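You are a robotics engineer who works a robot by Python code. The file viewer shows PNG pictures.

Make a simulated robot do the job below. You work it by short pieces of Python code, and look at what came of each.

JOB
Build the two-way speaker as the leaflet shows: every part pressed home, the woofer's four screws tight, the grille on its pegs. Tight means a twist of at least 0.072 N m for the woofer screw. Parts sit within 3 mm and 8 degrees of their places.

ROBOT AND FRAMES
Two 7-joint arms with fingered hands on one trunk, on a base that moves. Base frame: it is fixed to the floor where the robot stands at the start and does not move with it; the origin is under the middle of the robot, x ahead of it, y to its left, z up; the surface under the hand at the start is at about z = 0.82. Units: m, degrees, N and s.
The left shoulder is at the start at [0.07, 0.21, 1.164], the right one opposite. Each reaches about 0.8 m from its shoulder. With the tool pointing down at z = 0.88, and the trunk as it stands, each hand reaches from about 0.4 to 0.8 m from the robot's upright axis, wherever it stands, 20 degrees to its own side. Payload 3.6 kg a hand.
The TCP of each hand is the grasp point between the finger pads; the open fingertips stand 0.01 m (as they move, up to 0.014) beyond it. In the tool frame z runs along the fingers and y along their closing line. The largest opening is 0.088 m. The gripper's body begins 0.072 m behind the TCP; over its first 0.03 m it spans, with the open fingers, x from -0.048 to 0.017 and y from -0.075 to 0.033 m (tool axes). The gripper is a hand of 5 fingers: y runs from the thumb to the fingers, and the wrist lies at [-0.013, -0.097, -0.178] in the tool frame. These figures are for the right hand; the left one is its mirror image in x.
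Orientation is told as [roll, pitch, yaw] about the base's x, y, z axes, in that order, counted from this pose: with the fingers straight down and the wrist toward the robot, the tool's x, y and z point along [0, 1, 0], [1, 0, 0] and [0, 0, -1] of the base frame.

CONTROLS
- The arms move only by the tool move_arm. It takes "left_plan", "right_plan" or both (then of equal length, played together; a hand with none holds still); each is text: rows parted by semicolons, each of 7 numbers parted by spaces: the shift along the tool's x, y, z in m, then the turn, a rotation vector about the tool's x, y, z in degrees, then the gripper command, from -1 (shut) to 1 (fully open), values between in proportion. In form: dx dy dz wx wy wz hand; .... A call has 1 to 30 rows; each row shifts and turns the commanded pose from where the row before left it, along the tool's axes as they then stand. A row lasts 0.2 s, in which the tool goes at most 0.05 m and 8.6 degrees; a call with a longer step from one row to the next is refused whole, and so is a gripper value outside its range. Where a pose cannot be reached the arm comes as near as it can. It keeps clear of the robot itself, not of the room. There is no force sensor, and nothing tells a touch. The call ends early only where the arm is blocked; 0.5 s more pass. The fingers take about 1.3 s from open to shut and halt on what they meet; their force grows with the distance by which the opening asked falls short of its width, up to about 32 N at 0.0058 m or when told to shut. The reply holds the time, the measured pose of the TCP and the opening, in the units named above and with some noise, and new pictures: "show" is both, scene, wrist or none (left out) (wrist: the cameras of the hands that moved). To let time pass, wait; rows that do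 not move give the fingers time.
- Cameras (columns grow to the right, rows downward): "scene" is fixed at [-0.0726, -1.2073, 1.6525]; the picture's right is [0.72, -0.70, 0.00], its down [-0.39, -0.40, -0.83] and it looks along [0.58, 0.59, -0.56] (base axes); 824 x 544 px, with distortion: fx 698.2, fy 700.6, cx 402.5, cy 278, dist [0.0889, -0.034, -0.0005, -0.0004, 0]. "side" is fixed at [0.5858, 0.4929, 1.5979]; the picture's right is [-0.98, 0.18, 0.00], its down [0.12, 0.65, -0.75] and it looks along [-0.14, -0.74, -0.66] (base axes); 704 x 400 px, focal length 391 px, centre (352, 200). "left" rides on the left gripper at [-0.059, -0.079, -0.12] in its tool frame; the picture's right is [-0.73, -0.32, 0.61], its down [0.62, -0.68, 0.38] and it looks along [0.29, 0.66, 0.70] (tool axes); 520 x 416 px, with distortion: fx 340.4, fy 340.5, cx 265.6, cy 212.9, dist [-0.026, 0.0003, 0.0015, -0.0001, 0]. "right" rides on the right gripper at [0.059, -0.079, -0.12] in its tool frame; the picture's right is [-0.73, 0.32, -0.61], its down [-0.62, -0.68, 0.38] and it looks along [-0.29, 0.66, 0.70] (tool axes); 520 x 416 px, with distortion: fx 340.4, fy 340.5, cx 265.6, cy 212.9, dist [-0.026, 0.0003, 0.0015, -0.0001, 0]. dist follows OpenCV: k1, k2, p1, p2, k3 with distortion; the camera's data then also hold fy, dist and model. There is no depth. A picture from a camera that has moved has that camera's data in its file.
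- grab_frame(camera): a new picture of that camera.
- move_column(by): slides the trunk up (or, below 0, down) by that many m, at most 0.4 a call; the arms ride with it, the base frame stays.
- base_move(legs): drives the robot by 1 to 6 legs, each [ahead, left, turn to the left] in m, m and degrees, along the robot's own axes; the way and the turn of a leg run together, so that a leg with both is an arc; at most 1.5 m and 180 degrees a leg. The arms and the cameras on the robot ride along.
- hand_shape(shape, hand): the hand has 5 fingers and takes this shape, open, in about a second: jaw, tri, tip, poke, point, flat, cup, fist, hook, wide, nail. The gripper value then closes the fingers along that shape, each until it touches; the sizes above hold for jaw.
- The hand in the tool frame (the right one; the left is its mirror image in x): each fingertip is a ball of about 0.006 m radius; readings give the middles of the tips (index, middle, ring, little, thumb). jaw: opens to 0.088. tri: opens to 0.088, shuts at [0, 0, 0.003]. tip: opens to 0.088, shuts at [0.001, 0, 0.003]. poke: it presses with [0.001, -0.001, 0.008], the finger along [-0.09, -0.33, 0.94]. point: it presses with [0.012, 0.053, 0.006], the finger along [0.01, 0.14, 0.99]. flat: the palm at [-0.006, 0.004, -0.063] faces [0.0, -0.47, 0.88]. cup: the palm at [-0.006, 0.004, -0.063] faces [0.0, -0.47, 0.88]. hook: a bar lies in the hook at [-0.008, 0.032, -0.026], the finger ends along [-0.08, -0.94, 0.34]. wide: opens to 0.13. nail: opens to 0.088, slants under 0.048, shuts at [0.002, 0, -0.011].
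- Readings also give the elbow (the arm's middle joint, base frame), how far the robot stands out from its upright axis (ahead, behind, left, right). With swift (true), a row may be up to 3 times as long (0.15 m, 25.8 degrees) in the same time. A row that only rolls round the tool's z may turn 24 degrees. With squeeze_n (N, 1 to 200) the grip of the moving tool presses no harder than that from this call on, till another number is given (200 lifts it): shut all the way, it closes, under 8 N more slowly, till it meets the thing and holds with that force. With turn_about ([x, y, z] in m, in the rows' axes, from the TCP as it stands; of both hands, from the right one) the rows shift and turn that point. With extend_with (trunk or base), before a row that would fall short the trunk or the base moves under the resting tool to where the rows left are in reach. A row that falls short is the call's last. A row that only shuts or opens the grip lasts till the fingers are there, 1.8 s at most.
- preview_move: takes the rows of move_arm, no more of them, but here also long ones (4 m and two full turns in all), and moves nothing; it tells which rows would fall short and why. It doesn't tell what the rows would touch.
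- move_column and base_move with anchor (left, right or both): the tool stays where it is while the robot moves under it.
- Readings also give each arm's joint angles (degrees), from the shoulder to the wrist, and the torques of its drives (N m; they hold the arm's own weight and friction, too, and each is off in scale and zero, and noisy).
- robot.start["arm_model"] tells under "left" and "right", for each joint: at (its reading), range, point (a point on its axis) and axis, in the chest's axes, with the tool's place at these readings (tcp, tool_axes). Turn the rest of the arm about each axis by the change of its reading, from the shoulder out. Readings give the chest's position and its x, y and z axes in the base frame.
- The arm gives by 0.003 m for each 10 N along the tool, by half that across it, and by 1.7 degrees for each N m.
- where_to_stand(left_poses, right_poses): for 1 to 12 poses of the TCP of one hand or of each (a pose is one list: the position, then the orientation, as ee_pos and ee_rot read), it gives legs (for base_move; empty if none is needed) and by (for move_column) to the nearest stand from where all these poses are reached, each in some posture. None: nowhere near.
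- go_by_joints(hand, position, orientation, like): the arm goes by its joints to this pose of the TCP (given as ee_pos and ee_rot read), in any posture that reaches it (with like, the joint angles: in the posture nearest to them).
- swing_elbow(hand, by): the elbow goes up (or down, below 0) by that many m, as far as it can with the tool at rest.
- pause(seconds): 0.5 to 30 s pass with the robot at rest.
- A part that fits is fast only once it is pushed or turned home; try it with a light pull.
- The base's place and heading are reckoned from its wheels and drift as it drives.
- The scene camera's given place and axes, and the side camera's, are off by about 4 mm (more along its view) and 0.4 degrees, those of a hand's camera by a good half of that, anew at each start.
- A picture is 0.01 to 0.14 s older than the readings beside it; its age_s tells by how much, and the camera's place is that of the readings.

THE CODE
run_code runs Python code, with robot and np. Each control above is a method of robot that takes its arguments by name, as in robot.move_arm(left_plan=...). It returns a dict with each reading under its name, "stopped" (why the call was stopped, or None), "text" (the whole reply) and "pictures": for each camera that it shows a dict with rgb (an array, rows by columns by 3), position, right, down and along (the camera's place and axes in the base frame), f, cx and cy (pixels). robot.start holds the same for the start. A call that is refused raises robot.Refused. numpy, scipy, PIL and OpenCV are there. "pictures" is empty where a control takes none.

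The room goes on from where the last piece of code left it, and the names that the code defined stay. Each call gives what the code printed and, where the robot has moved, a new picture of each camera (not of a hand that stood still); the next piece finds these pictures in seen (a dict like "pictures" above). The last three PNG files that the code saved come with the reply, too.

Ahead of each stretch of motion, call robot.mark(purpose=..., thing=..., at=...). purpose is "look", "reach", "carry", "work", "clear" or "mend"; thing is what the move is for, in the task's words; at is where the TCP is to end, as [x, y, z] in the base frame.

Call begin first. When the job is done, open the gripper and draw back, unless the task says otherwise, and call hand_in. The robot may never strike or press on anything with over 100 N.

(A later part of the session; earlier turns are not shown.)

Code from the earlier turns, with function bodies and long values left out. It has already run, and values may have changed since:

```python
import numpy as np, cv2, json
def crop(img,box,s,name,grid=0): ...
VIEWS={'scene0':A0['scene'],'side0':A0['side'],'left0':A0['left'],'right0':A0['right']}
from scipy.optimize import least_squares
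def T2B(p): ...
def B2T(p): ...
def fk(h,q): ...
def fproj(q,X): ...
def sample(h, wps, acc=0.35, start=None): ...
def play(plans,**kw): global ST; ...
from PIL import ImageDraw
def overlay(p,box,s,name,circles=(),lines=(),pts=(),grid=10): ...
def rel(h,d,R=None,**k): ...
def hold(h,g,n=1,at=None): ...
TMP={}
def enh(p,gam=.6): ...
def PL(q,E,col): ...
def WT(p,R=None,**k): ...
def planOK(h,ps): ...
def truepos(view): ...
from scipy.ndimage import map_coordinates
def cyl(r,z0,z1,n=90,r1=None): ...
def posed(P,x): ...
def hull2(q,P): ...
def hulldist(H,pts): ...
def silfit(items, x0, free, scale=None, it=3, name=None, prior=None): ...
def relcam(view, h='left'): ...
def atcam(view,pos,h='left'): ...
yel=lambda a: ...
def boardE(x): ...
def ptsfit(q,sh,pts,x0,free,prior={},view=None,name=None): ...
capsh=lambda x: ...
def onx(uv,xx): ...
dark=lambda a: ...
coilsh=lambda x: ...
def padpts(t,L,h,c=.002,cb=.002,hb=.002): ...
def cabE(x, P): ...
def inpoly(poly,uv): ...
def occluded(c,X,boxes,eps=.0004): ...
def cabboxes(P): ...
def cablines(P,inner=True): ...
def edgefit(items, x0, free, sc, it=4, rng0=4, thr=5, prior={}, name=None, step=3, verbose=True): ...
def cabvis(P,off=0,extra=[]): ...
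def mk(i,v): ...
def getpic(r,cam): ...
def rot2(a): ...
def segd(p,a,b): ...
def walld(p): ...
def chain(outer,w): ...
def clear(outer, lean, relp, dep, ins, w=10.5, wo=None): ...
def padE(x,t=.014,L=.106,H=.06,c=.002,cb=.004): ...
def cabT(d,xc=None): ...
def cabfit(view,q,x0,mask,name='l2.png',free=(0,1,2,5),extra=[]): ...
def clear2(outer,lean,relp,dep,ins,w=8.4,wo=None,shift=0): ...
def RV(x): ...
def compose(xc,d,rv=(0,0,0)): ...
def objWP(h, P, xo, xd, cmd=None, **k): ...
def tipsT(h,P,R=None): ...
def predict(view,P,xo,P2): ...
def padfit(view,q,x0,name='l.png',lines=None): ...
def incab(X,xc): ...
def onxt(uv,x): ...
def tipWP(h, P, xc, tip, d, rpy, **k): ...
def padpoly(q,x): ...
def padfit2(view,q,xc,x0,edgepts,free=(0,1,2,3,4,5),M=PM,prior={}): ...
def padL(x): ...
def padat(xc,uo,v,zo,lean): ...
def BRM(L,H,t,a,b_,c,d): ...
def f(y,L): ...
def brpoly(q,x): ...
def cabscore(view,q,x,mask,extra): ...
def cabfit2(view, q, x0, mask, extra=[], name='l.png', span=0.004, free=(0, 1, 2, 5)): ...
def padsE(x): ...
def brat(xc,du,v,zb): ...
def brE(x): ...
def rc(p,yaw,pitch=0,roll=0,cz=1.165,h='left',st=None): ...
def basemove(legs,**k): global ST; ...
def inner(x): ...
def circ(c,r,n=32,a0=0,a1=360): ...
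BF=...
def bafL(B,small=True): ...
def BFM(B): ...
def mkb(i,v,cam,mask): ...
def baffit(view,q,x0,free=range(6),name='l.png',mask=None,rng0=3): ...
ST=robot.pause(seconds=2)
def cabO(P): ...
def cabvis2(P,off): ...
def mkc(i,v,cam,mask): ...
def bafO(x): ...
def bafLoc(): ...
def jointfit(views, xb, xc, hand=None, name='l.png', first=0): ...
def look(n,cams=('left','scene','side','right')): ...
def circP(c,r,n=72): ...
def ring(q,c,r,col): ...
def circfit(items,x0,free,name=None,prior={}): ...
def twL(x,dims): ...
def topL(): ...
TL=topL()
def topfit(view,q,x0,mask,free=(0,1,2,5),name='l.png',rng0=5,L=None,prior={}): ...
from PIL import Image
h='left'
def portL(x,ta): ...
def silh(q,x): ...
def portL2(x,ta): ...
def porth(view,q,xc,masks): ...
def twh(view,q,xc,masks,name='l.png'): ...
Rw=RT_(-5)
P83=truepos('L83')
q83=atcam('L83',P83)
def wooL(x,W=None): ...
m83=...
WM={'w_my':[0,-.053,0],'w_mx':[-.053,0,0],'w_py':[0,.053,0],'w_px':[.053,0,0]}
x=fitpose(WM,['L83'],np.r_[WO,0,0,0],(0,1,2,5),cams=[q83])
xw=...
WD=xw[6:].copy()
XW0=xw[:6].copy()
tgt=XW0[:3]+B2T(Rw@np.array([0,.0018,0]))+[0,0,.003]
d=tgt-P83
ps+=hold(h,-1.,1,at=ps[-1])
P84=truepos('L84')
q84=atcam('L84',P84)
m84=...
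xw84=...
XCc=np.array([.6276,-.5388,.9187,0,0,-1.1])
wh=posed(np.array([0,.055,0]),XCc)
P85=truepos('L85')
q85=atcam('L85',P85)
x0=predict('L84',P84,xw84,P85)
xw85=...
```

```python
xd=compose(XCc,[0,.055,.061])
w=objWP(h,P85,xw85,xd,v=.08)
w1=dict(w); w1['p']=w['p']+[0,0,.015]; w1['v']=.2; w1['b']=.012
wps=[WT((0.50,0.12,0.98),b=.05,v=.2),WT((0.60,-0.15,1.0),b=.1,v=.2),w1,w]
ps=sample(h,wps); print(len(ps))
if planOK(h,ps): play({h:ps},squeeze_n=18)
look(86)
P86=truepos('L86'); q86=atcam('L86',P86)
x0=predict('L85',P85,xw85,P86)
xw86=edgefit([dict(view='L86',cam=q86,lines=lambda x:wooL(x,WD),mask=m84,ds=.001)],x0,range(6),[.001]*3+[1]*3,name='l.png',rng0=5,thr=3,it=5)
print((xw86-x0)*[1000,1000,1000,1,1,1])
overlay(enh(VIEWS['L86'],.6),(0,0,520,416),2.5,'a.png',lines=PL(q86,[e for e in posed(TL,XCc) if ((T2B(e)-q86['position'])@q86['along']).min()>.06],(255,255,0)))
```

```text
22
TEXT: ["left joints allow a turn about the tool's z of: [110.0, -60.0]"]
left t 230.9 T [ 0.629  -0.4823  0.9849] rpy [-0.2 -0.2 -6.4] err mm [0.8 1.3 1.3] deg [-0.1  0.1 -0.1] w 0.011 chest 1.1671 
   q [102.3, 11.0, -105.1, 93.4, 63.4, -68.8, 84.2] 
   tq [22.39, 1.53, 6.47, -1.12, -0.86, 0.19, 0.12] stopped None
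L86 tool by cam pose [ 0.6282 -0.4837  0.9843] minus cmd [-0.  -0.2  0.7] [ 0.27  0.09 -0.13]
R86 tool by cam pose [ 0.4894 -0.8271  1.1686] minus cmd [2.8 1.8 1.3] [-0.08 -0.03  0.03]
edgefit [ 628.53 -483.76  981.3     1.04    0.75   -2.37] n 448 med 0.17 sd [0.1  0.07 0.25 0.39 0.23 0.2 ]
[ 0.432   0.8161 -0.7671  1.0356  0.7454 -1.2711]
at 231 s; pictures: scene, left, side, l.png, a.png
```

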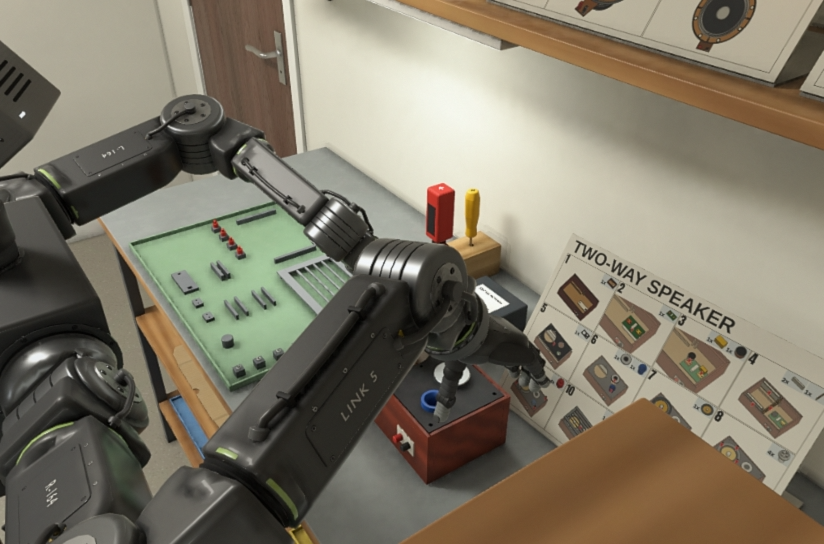

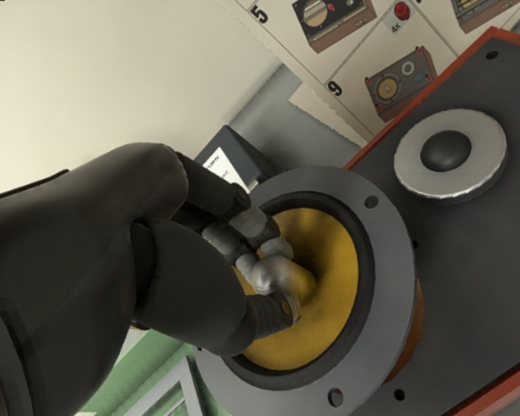

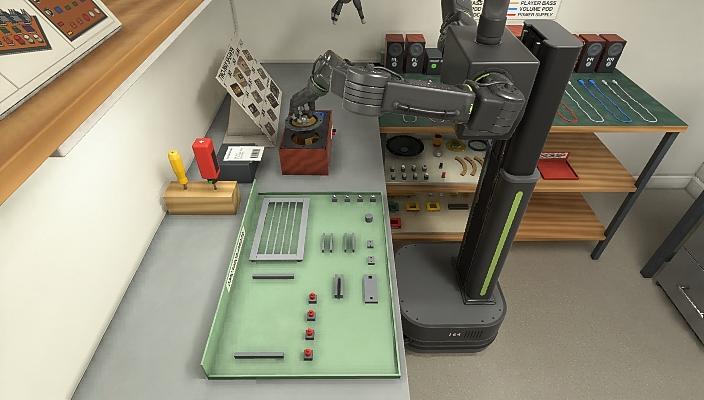

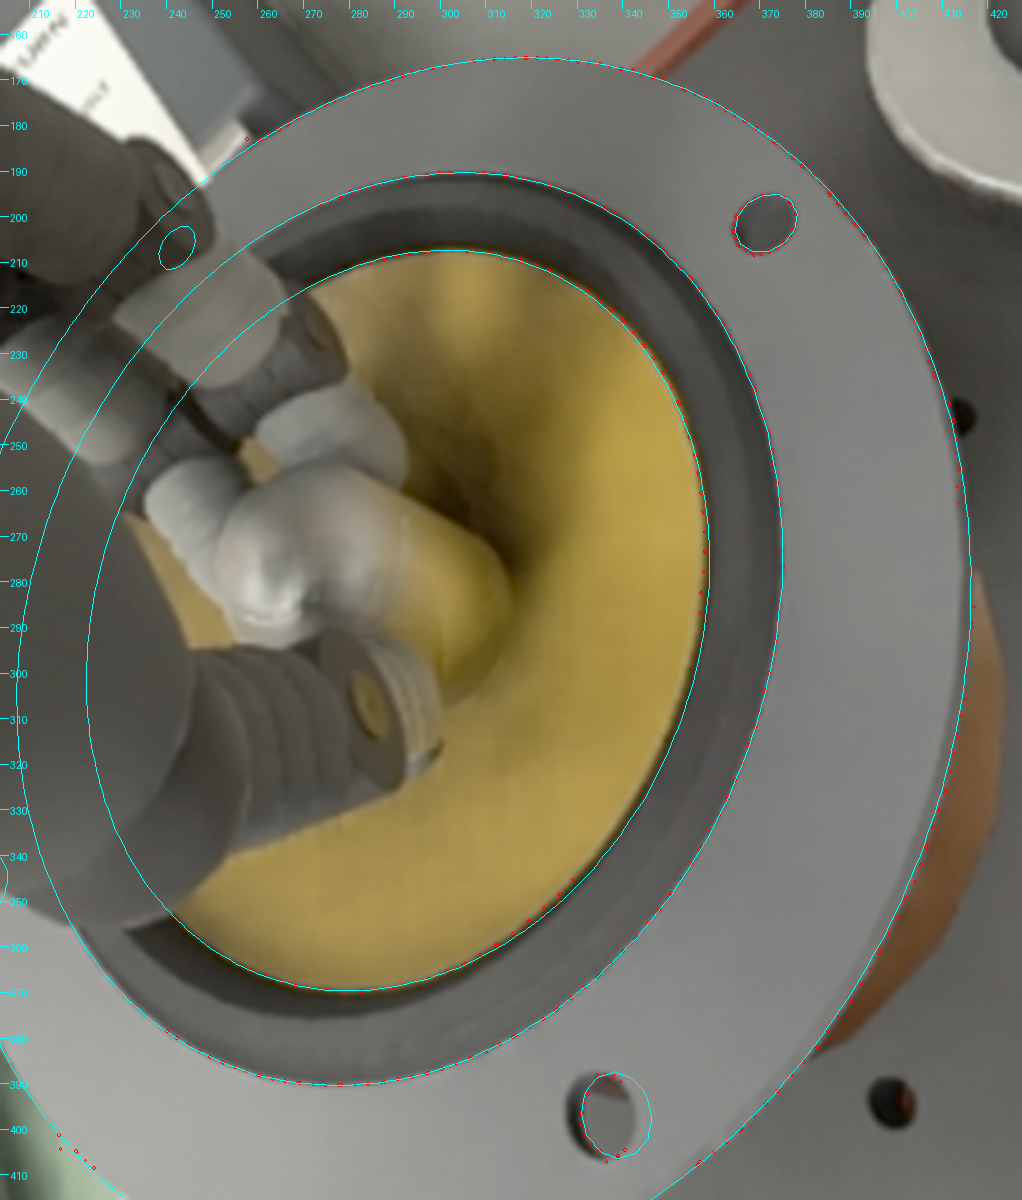

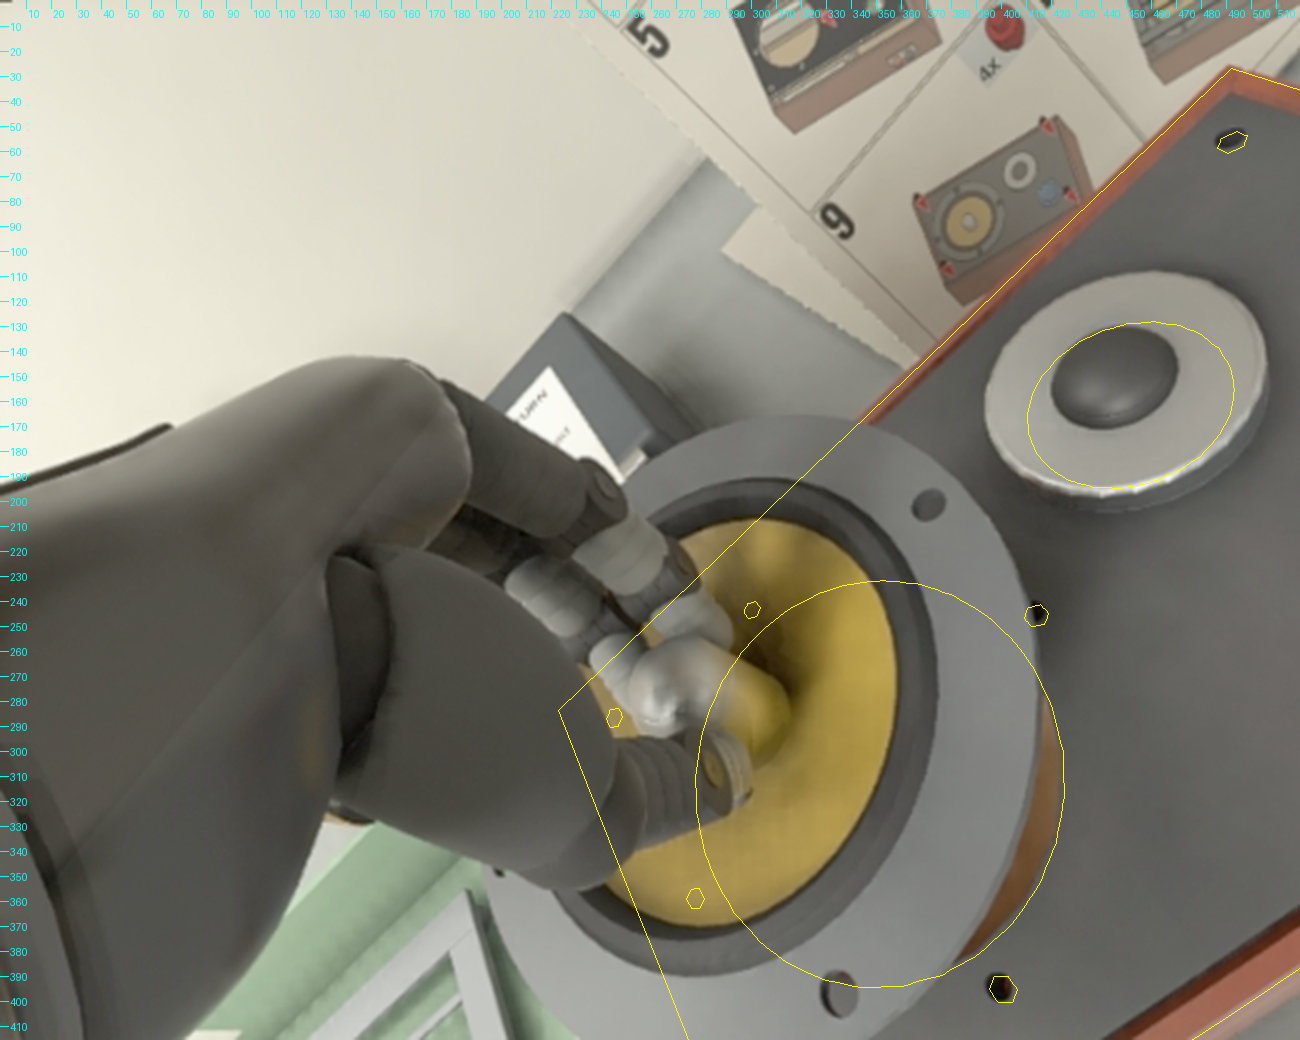

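```python
def holeC(view,q,X,r,Rm=np.eye(3),rng=1.5):
    # centre (table frame, in the hole's plane) of a round hole near X
    f=lambda x: np.array(circ([x[0],x[1],0],x[2],16))@Rm.T+X
    y=edgefit([dict(view=view,cam=q,lines=f,ds=.0005)],[0,0,r],[0,1],[.001]*3,rng0=rng,thr=3,it=3,verbose=False)
    return Rm@np.array([y[0],y[1],0])+X
def wooL2(x,W,q):
    R,t,rs,zs,rc_,zc=W
    c=(B2T(q['position'])-x[:3])@RV(x); ta=np.degrees(np.arctan2(c[1],c[0]))
    L=circ([0,0,0],R,60,ta+70,ta+290)+circ([0,0,0],R,20,ta-40,ta+40)+circ([0,0,zs],rs,64)+circ([0,0,zc],rc_,64)
    return posed(np.array(L),x)
ims=[]
for v,b in (('L86',(322,382,352,412)),('L86',(356,186,386,216)),('L86',(385,379,415,409)),('L86',(398,229,428,259))):
    ims.append(np.array(Image.fromarray(enh(VIEWS[v],.5)).crop(b).resize((450,450),Image.LANCZOS)))
Image.fromarray(np.vstack([np.hstack(ims[:2]),np.hstack(ims[2:])])).save('a.png')
crop(enh(VIEWS['L86'],.5),(380,250,440,330),12,'b.png',10)
```

```text
at 231 s; pictures: a.png, b.png
```

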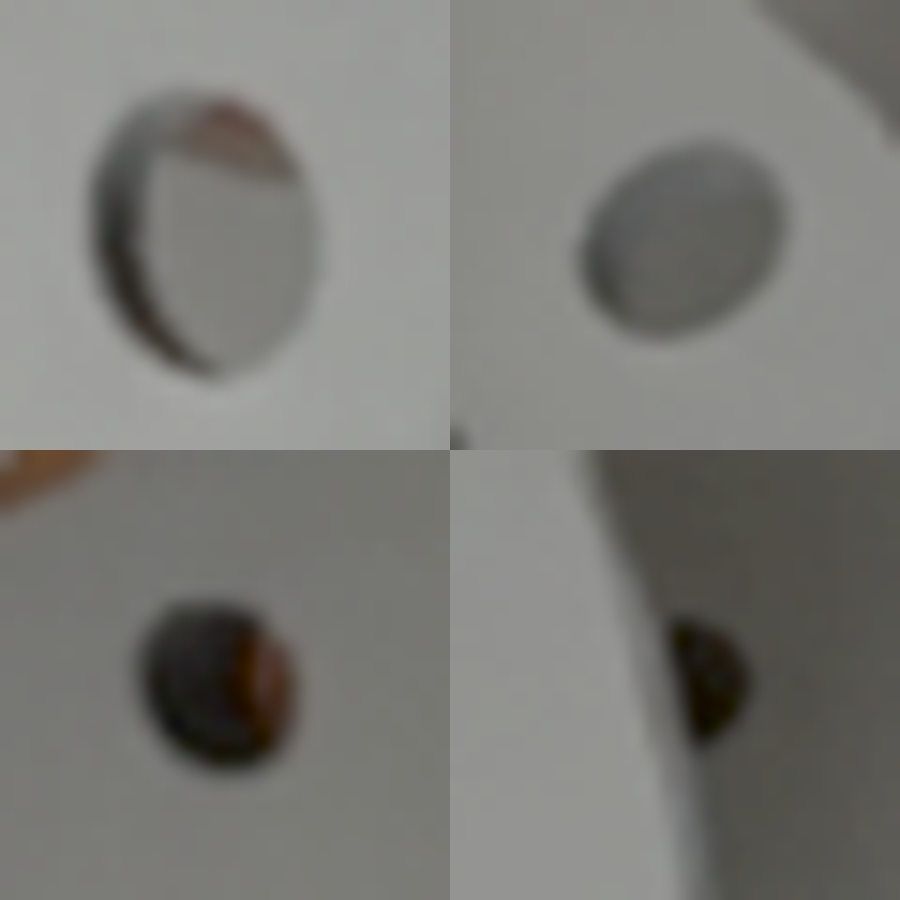

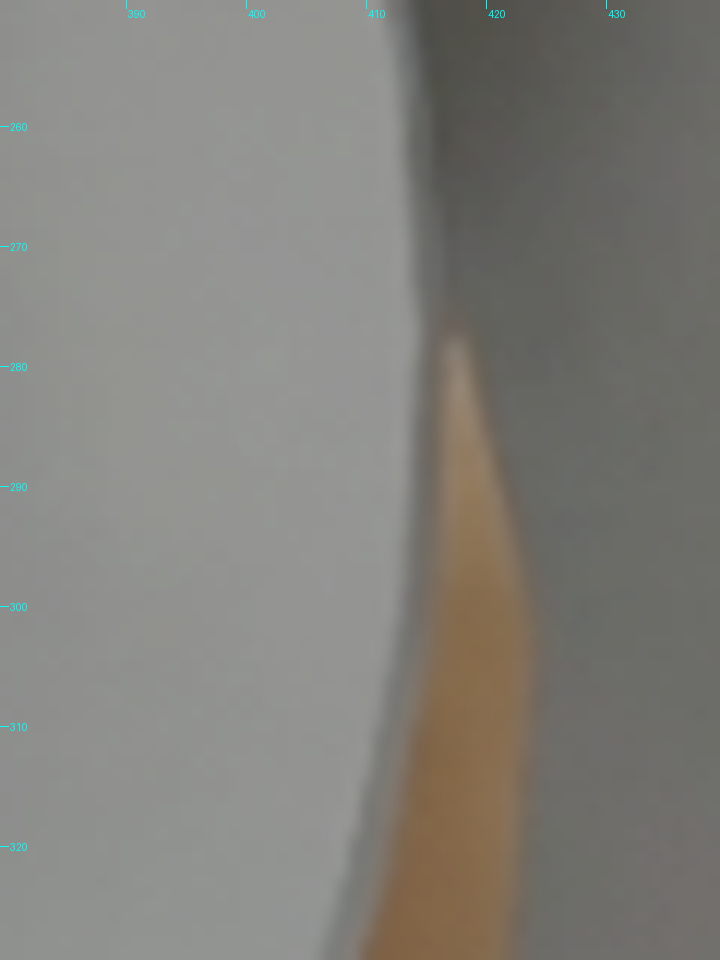

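```python
def woofit(view,q,x0,W,holes,mask,free=range(6),name=None,prior={}):
    # rings by edges, holes by given centres
    def L(x): 
        R,t,rs,zs,rc_,zc=x[6:12]
        c=(B2T(q['position'])-x0[:3])@RV(x0); ta=np.degrees(np.arctan2(c[1],c[0]))
        return posed(np.array(circ([0,0,0],R,60,ta+75,ta+285)+circ([0,0,-t],R,20,ta-45,ta+45)+circ([0,0,zs],rs,64)+circ([0,0,zc],rc_,64)),x)
    x=np.r_[x0[:6],W]; sc=np.array([.001]*3+[1]*3+[.001]*6); free=list(free)
    img=cv2.GaussianBlur(enh(VIEWS[view],.6).astype(np.float32),(0,0),.6)
    for k in range(4):
        E=L(x); X=E.mean(1); dX=E[:,1]-E[:,0]; uv=fproj(q,T2B(X)); T=fproj(q,T2B(X+dX*.1))-uv; N=np.c_[T[:,1],-T[:,0]]; N/=np.linalg.norm(N,axis=1,keepdims=True)
        ok=(uv[:,0]>6)&(uv[:,0]<513)&(uv[:,1]>6)&(uv[:,1]<409)
        for poly in mask: ok[ok]&=inpoly(poly,uv[ok])<-2
        Rg=3 if k==0 else 1.5; t=np.arange(-Rg-.75,Rg+.76,.25); S=uv[:,None,:]+N[:,None,:]*t[None,:,None]
        pr=np.stack([map_coordinates(img[...,c],[S[...,1],S[...,0]],order=1,mode='nearest') for c in range(3)],-1)
        g=np.linalg.norm(pr[:,6:]-pr[:,:-6],axis=2); i=g.argmax(1); ok&=(g.max(1)>4)&(i>0)&(i<g.shape[1]-1); m=uv+N*t[3:-3][i][:,None]
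        def f(y):
            z=x.copy(); z[free]=y
            r=[((fproj(q,T2B(L(z).mean(1)[ok]))-m[ok])*N[ok]).sum(1)*.5]
            r+=[(fproj(q,T2B(posed(np.array(WM[n]),z)))[0]-np.array(u))*3 for n,u in holes.items()]
            r.append(np.array([(z[i]-mu)/s_ for i,(mu,s_) in prior.items()]))
            return np.concatenate(r)
        s=least_squares(f,x[free],x_scale=sc[free],loss='soft_l1',f_scale=.6); x[free]=s.x
    print(view,np.round(x[free]/sc[free],2),'hole res',[np.round(fproj(q,T2B(posed(np.array(WM[n]),x)))[0]-u,2).tolist() for n,u in holes.items()],'med',np.median(np.abs(f(s.x))).round(2))
    if name: overlay(enh(VIEWS[view],.6),(190,150,450,416),4.5,name,lines=PL(q,L(x),(0,255,255))+PL(q,posed(np.array(sum([circ(WM[n],.0029,16) for n in WM],[])),x),(255,255,0)),circles=[(u,.3,(255,0,0)) for u in m[ok]])
    return x
x=woofit('L83',q83,XW0,[.0585,.003,.0446,.0009,.037,-.0022],{k:TMP['L83'][k] for k in('w_my','w_mx','w_py')},m83,free=[0,1,2,5,6,7,8,9,10,11]); W2=x[6:].copy()
H86={'w_mx':(335.23,397.1),'w_my':(371.07,201.43)}
xw86=woofit('L86',q86,xw86,W2,H86,m84,name='a.png')[:6]
mw=[np.array([(0,416),(0,185),(120,140),(190,140),(245,175),(300,160),(360,168),(400,205),(420,260),(418,300),(395,370),(360,416)],float),np.array([(390,100),(515,100),(515,210),(390,210)],float)]
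xc86=topfit('L86',q86,XCc,mw)
print('woofer in cab',incab(xw86[:3],xc86)*1000,xw86[3:],xc86[5])
```

```text
L83 [474.39 161.68 871.79   0.07  58.92   3.1   44.9    0.29  37.19  -2.88] hole res [[-0.15, -0.09], [-0.06, 0.37], [0.36, -0.03]] med 0.12
L86 [ 628.89 -483.63  981.43    0.58    1.45   -3.1 ] hole res [[-0.04, -0.07], [-0.06, 0.07]] med 0.12
edgefit [ 628.16 -538.74  920.07   -1.11] n 149 med 0.12 sd [0.13 0.18 0.25 0.1 ]
woofer in cab [-0.3356 55.1073 61.3543] [ 0.5836  1.4466 -3.0983] -1.1145312081621552
at 231 s; pictures: a.png, l.png
```

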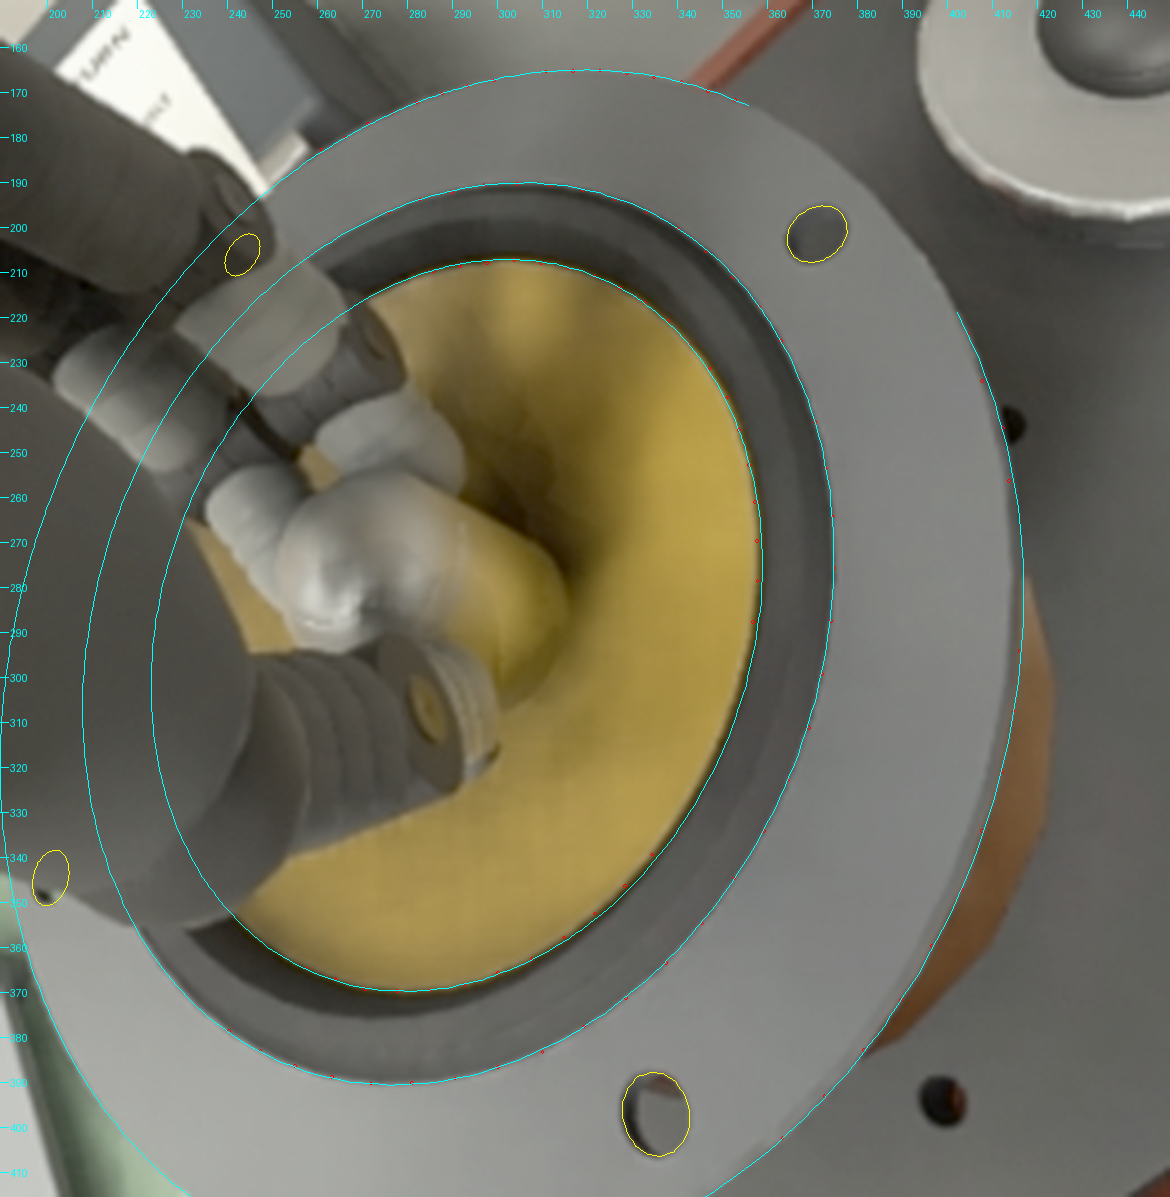

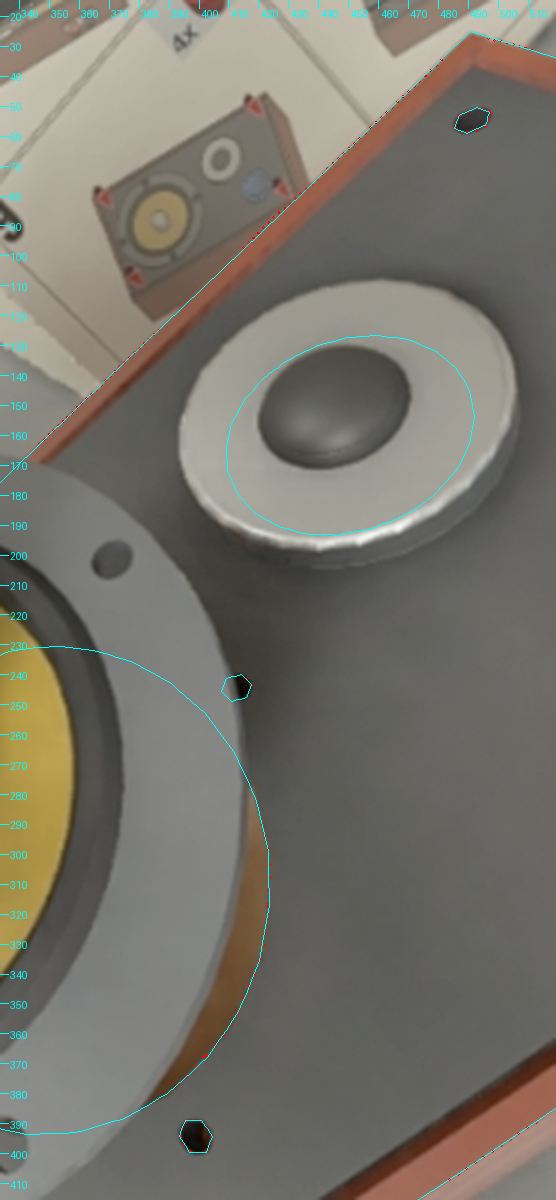

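```python
w1=objWP(h,P86,xw86,compose(xc86,[0,.055,.035]),v=.07,b=.005); w2=objWP(h,P86,xw86,compose(xc86,[0,.055,.012]),v=.04)
robot.mark(purpose='carry',thing='woofer',at=list(w2['p']))
play({h:sample(h,[w1,w2])},squeeze_n=18)
look(87,('left','side'))
P87=truepos('L87'); q87=atcam('L87',P87)
x0=predict('L86',P86,xw86,P87)
def holepix(view,q,x,n,r=.0029,rng=1.5):
    X=holeC(view,q,posed(np.array(WM[n]),x),r,RV(x),rng); return fproj(q,T2B(X))[0]
H={n:holepix('L87',q87,x0,n) for n in('w_mx','w_my')}; print(H)
xw87=woofit('L87',q87,x0,W2,H,m84,name='a.png')[:6]
mw2=[mw[0],np.array([(340,50),(480,50),(480,180),(340,180)],float)]
xc87=topfit('L87',q87,xc86,mw2)
print('woofer in cab',incab(xw87[:3],xc87)*1000,xw87[3:],xc87[5])
```

```text
TEXT: ["left joints allow a turn about the tool's z of: [120.0, -60.0]"]
left t 232.7 T [ 0.6271 -0.482   0.9348] rpy [-0.8 -1.7 -4.4] err mm [-1.4  1.6  0.6] deg [-0.2  0.1 -0.1] w 0.011 chest 1.1644 
   q [98.1, 10.0, -109.0, 93.6, 56.0, -66.8, 91.4] 
   tq [21.83, 0.45, 6.26, -1.05, -0.87, 0.07, 0.15] stopped None
L87 tool by cam pose [ 0.6276 -0.4834  0.9359] minus cmd [-0.8  0.2  1.7] [-0.11  0.13 -0.24]
{'w_mx': array([335.2041, 396.8989]), 'w_my': array([371.0511, 201.5564])}
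L87 [ 627.72 -483.38  932.17    0.14    0.09   -1.06] hole res [[-0.02, -0.03], [-0.02, 0.02]] med 0.13
numpy/_core/fromnumeric.py:3860: RuntimeWarning: Mean of empty slice.
  return _methods._mean(a, axis=axis, dtype=dtype,
numpy/_core/_methods.py:144: RuntimeWarning: invalid value encountered in scalar divide
  ret = ret.dtype.type(ret / rcount)
edgefit [ 3411.8  -7640.99 -1336.18   -24.93] n 0 med nan sd [0. 0. 0. 0.]
Traceback (most recent call last):
  File "code174", line 12, in <module>
    xc87=topfit('L87',q87,xc86,mw2)
  File "code138", line 15, in topfit
    return edgefit([dict(view=view,cam=q,lines=lambda x:posed(L,x),mask=mask,ds=.0015)],x0,free,[.001]*3+[1]*3,name=name,rng0=rng0,prior=prior)
  File "code67", line 70, in edgefit
    I=items[0]; m=meas[0][2]; lo=np.maximum(m.min(0)-12,0).astype(int); hi=np.minimum(m.max(0)+12,I['img'].shape[1::-1]).astype(int); b=(lo[0],lo[1],hi[0],hi[1]); ss=min(1400/(hi[0]-lo[0]),1200/(hi[1]-lo[1]))
                                            ~~~~~^^^
ValueError: zero-size array to reduction operation minimum which has no identity
at 233 s; pictures: scene, left, side, a.png
```

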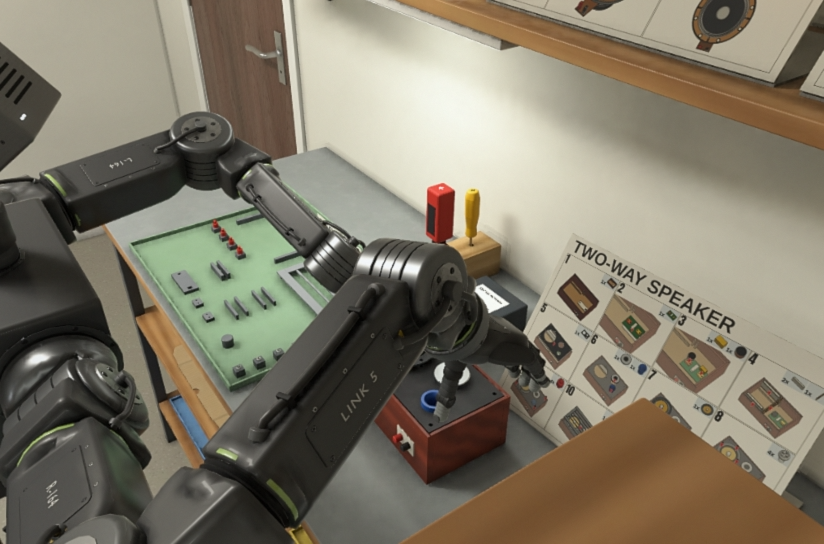

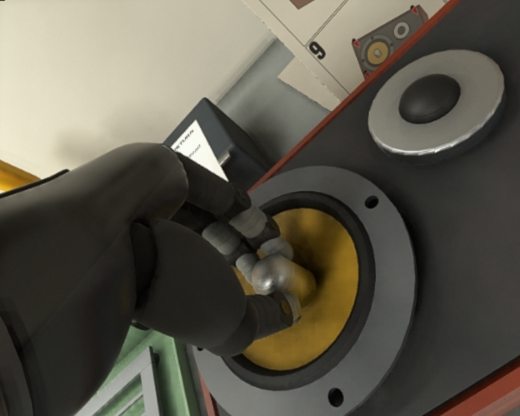

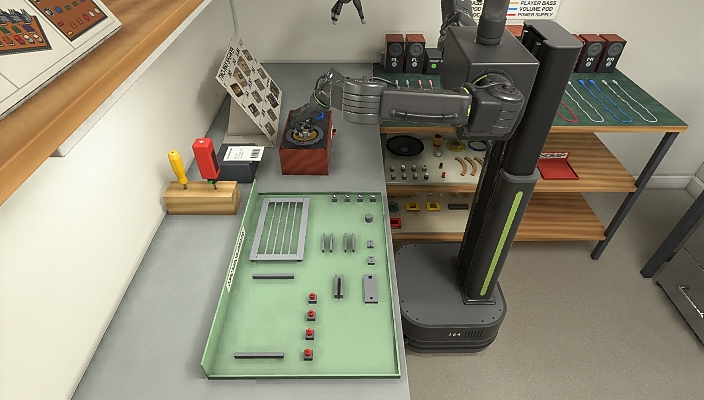

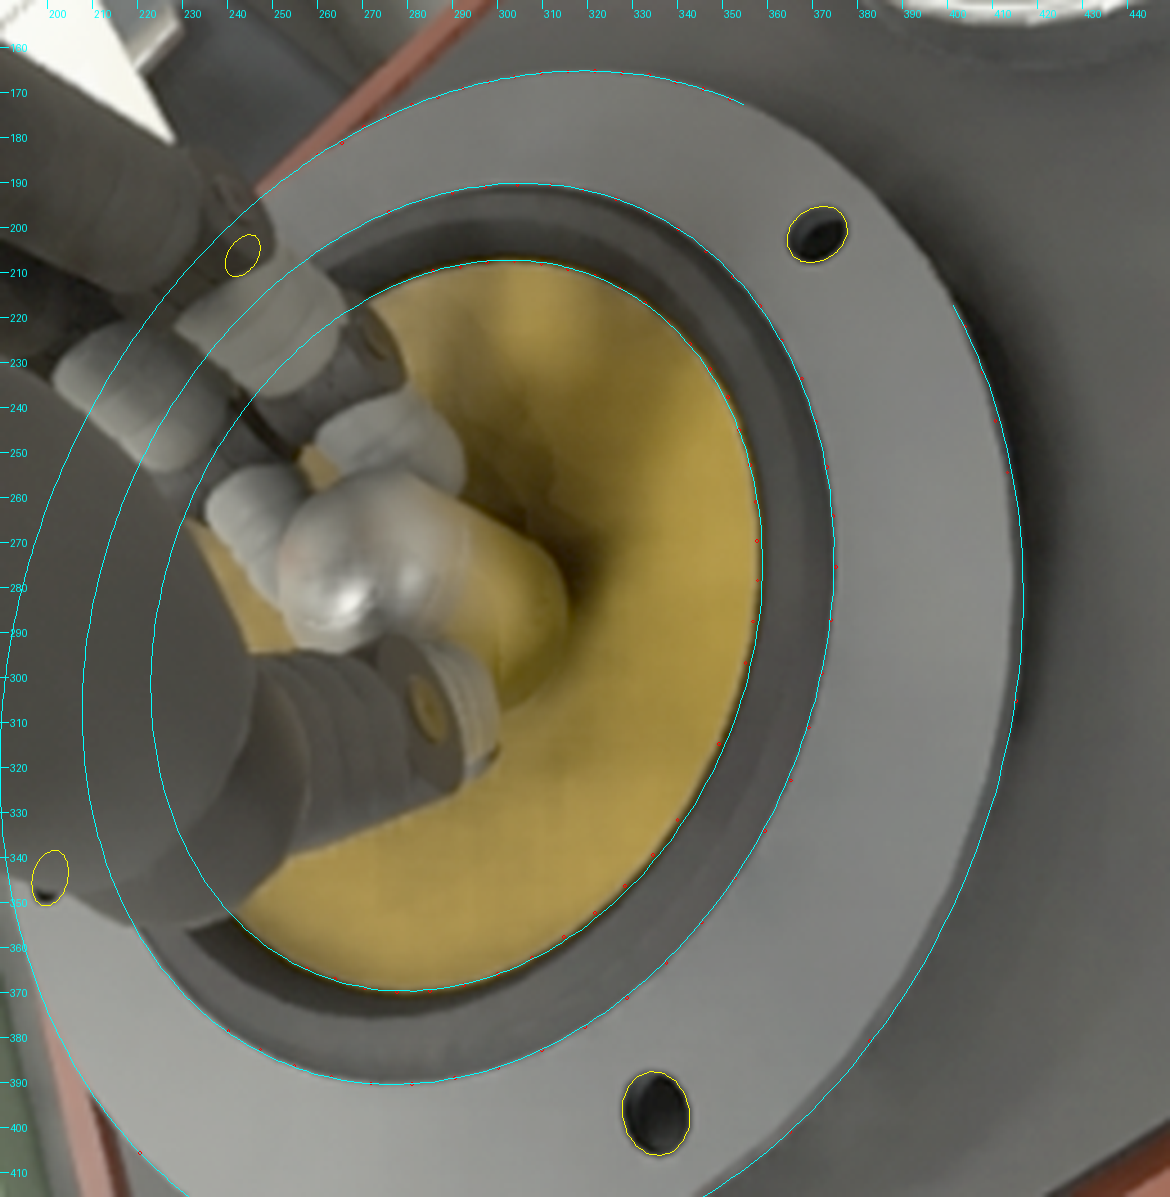

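```python
def woomask(q,x,r=.0605):
    from scipy.spatial import ConvexHull
    U=fproj(q,T2B(posed(cyl(r,0,-.004),x))); return U[ConvexHull(U).vertices]
def twmask(q,xc):
    from scipy.spatial import ConvexHull
    U=fproj(q,T2B(posed(cyl(.03,0,.012)+[BF['tu'],BF['tv'],0],xc))); return U[ConvexHull(U).vertices]
hm=np.array([(0,416),(0,185),(120,140),(190,140),(250,185),(260,340),(200,352),(130,335),(90,416)],float)
xc87=topfit('L87',q87,xc86+[-.0003,0,-.0008,0,0,0],[hm,woomask(q87,xw87),twmask(q87,xc86)],prior={1:(-.5387,.002),2:(.9193,.002)},rng0=4)
print('woofer in cab',incab(xw87[:3],xc87)*1000,xw87[3:],xc87[5])
```

```text
edgefit [ 626.2  -538.65  920.13   -1.62] n 113 med 0.12 sd [0.16 0.46 0.23 0.22]
woofer in cab [-0.0337 55.2848 12.0339] [ 0.1421  0.0928 -1.057 ] -1.6191364231865804
at 233 s; pictures: l.png
```

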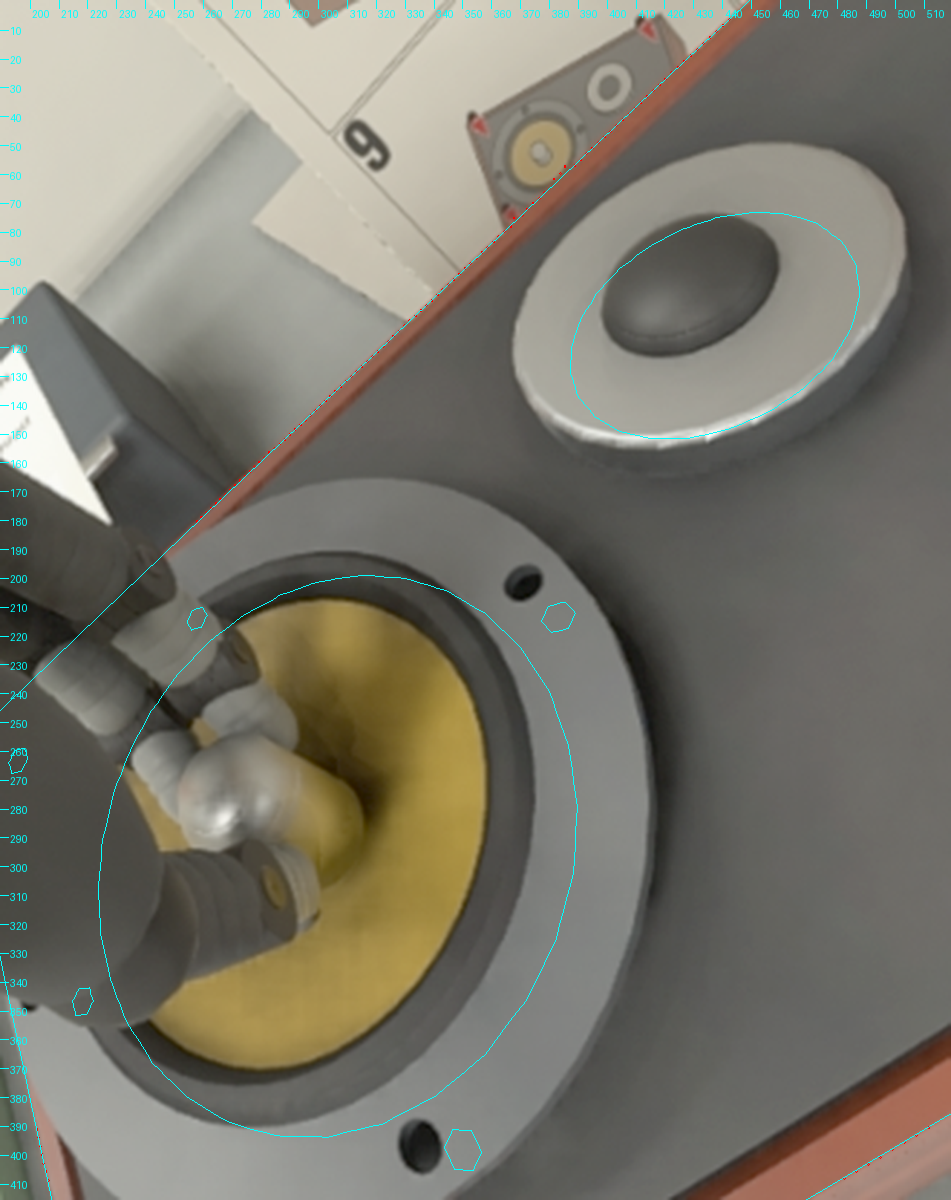

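```python
xc_=xc87.copy(); xc_[5]=-1.27; xc_[:3]=posed(np.array([0,.055,0]),xc87)-RV(xc_)@np.array([0,.055,0])
w=objWP(h,P87,xw87,compose(xc_,[0,.055,.001]),v=.02)
robot.mark(purpose='carry',thing='woofer',at=list(w['p']))
play({h:sample(h,[w])},squeeze_n=18)
look(88,('left','side'))
P88=truepos('L88'); q88=atcam('L88',P88)
x0=predict('L87',P87,xw87,P88)
H={n:holepix('L88',q88,x0,n) for n in('w_mx','w_my')}; print(H)
xw88=woofit('L88',q88,x0,W2,H,m84,name=None)[:6]
xc88=topfit('L88',q88,xc87,[hm,woomask(q88,xw88),twmask(q88,xc87)],prior={1:(-.5387,.002),2:(.9193,.002)},rng0=4,name=None)
print('woofer in cab',incab(xw88[:3],xc88)*1000,xw88[3:],xc88[5])
def holeims(view,pts,name='a.png',w=13,gam=.4,s=450):
    ims=[np.array(Image.fromarray(enh(VIEWS[view],gam)).crop((int(round(u[0]))-w,int(round(u[1]))-w,int(round(u[0]))+w+1,int(round(u[1]))+w+1)).resize((s,s),Image.LANCZOS)) for u in pts]
    Image.fromarray(np.hstack(ims)).save(name)
holeims('L88',list(H.values()))
```

```text
TEXT: ["left joints allow a turn about the tool's z of: [50.0, -60.0]"]
left t 233.9 T [ 0.6277 -0.4827  0.9253] rpy [-0.8 -1.8 -4.4] err mm [-0.8  1.2  2.1] deg [-0.1  0.1  0.1] w 0.0106 chest 1.1634 
   q [96.9, 9.7, -109.4, 93.1, 54.8, -66.4, 92.0] 
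   tq [19.25, -0.43, 5.26, -0.92, -0.64, 0.34, 0.13] stopped None
L88 tool by cam pose [ 0.6275 -0.4835  0.9279] minus cmd [-0.9  0.4  4.7] [0.03 0.19 0.06]
{'w_mx': array([335.5817, 398.1132]), 'w_my': array([374.6324, 202.396 ])}
L88 [ 627.61 -484.62  923.42    0.2    -0.18   -2.32] hole res [[0.03, 0.04], [-0.03, 0.03]] med 0.13
edgefit [ 626.63 -538.95  920.51   -1.7 ] n 124 med 0.14 sd [0.14 0.32 0.2  0.24]
woofer in cab [-0.6386 54.3312  2.9048] [ 0.2001 -0.1818 -2.3159] -1.6999352641278096
at 234 s; pictures: scene, left, side, a.png
```

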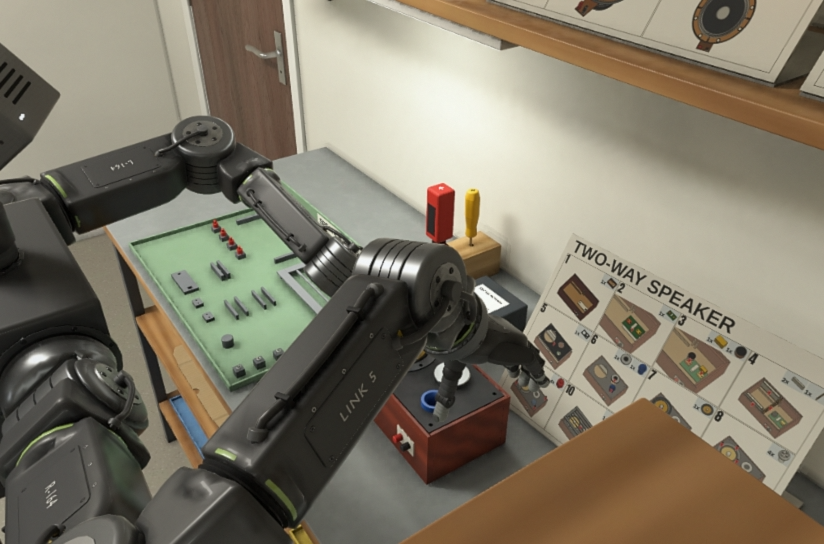

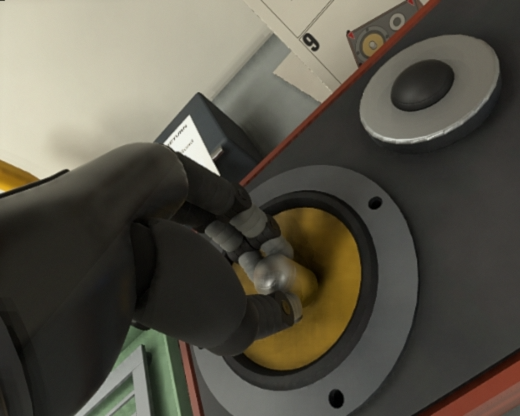

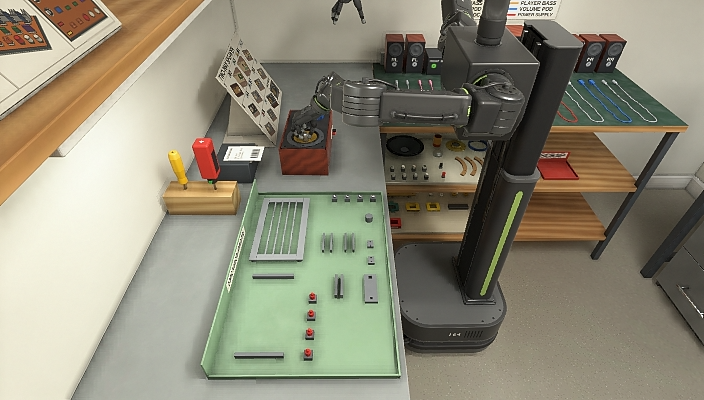

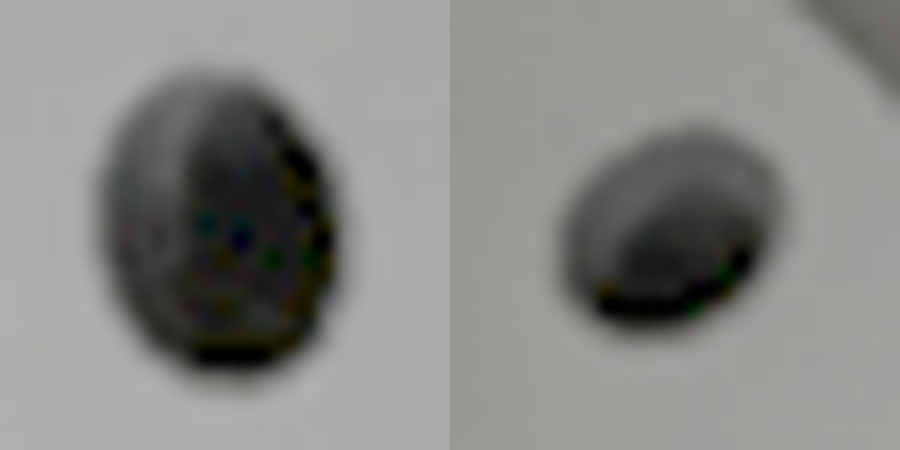

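```python
fr=[robot.grab_frame(camera='left')['pictures']['left']['rgb'].astype(float) for i in range(16)]
A=np.mean(fr,0); print(A[398,336],A[398,330],A[202,375],A[199,372],VIEWS['L86']['rgb'][394,397],VIEWS['L87']['rgb'][397,337],VIEWS['L87']['rgb'][203,372])
G=np.clip(A.mean(2)/55,0,1)**.6*255
VIEWS['tmp']=dict(rgb=np.repeat(G[...,None],3,2).astype(np.uint8))
BM=BFM(BF)
for nm,bn,f in (('w_mx','s_mx','a.png'),('w_my','s_my','b.png')):
    u=np.round(H[nm]).astype(int); b=(u[0]-14,u[1]-14,u[0]+15,u[1]+15)
    c=posed(np.array(WM[nm]),xw88); cb=posed(np.array(BM[bn]),xc88)
    print(nm,(c-cb)*1000)
    im=Image.fromarray(VIEWS['tmp']['rgb']).crop(b).resize((870,870),Image.BICUBIC); dr=ImageDraw.Draw(im)
    for X,r,col in ((c,.0029,(0,255,255)),(c-[0,0,.0031],.0029,(0,255,0)),(cb,.0026,(255,0,0))):
        U=(fproj(q88,T2B(circP(X,r)))+.5-b[:2])*30; dr.line([tuple(p) for p in U],fill=col)
    im.save(f)
```

```text
[1.     0.9375 0.8125] [6.4375 6.875  6.25  ] [4.25   4.3125 3.875 ] [18.5    19.5625 18.5   ] [4 3 3] [8 8 7] [4 4 3]
w_mx [-0.6379 -0.0799  2.7404]
w_my [-1.2273 -0.6293  2.7163]
at 234 s; pictures: a.png, b.png
```

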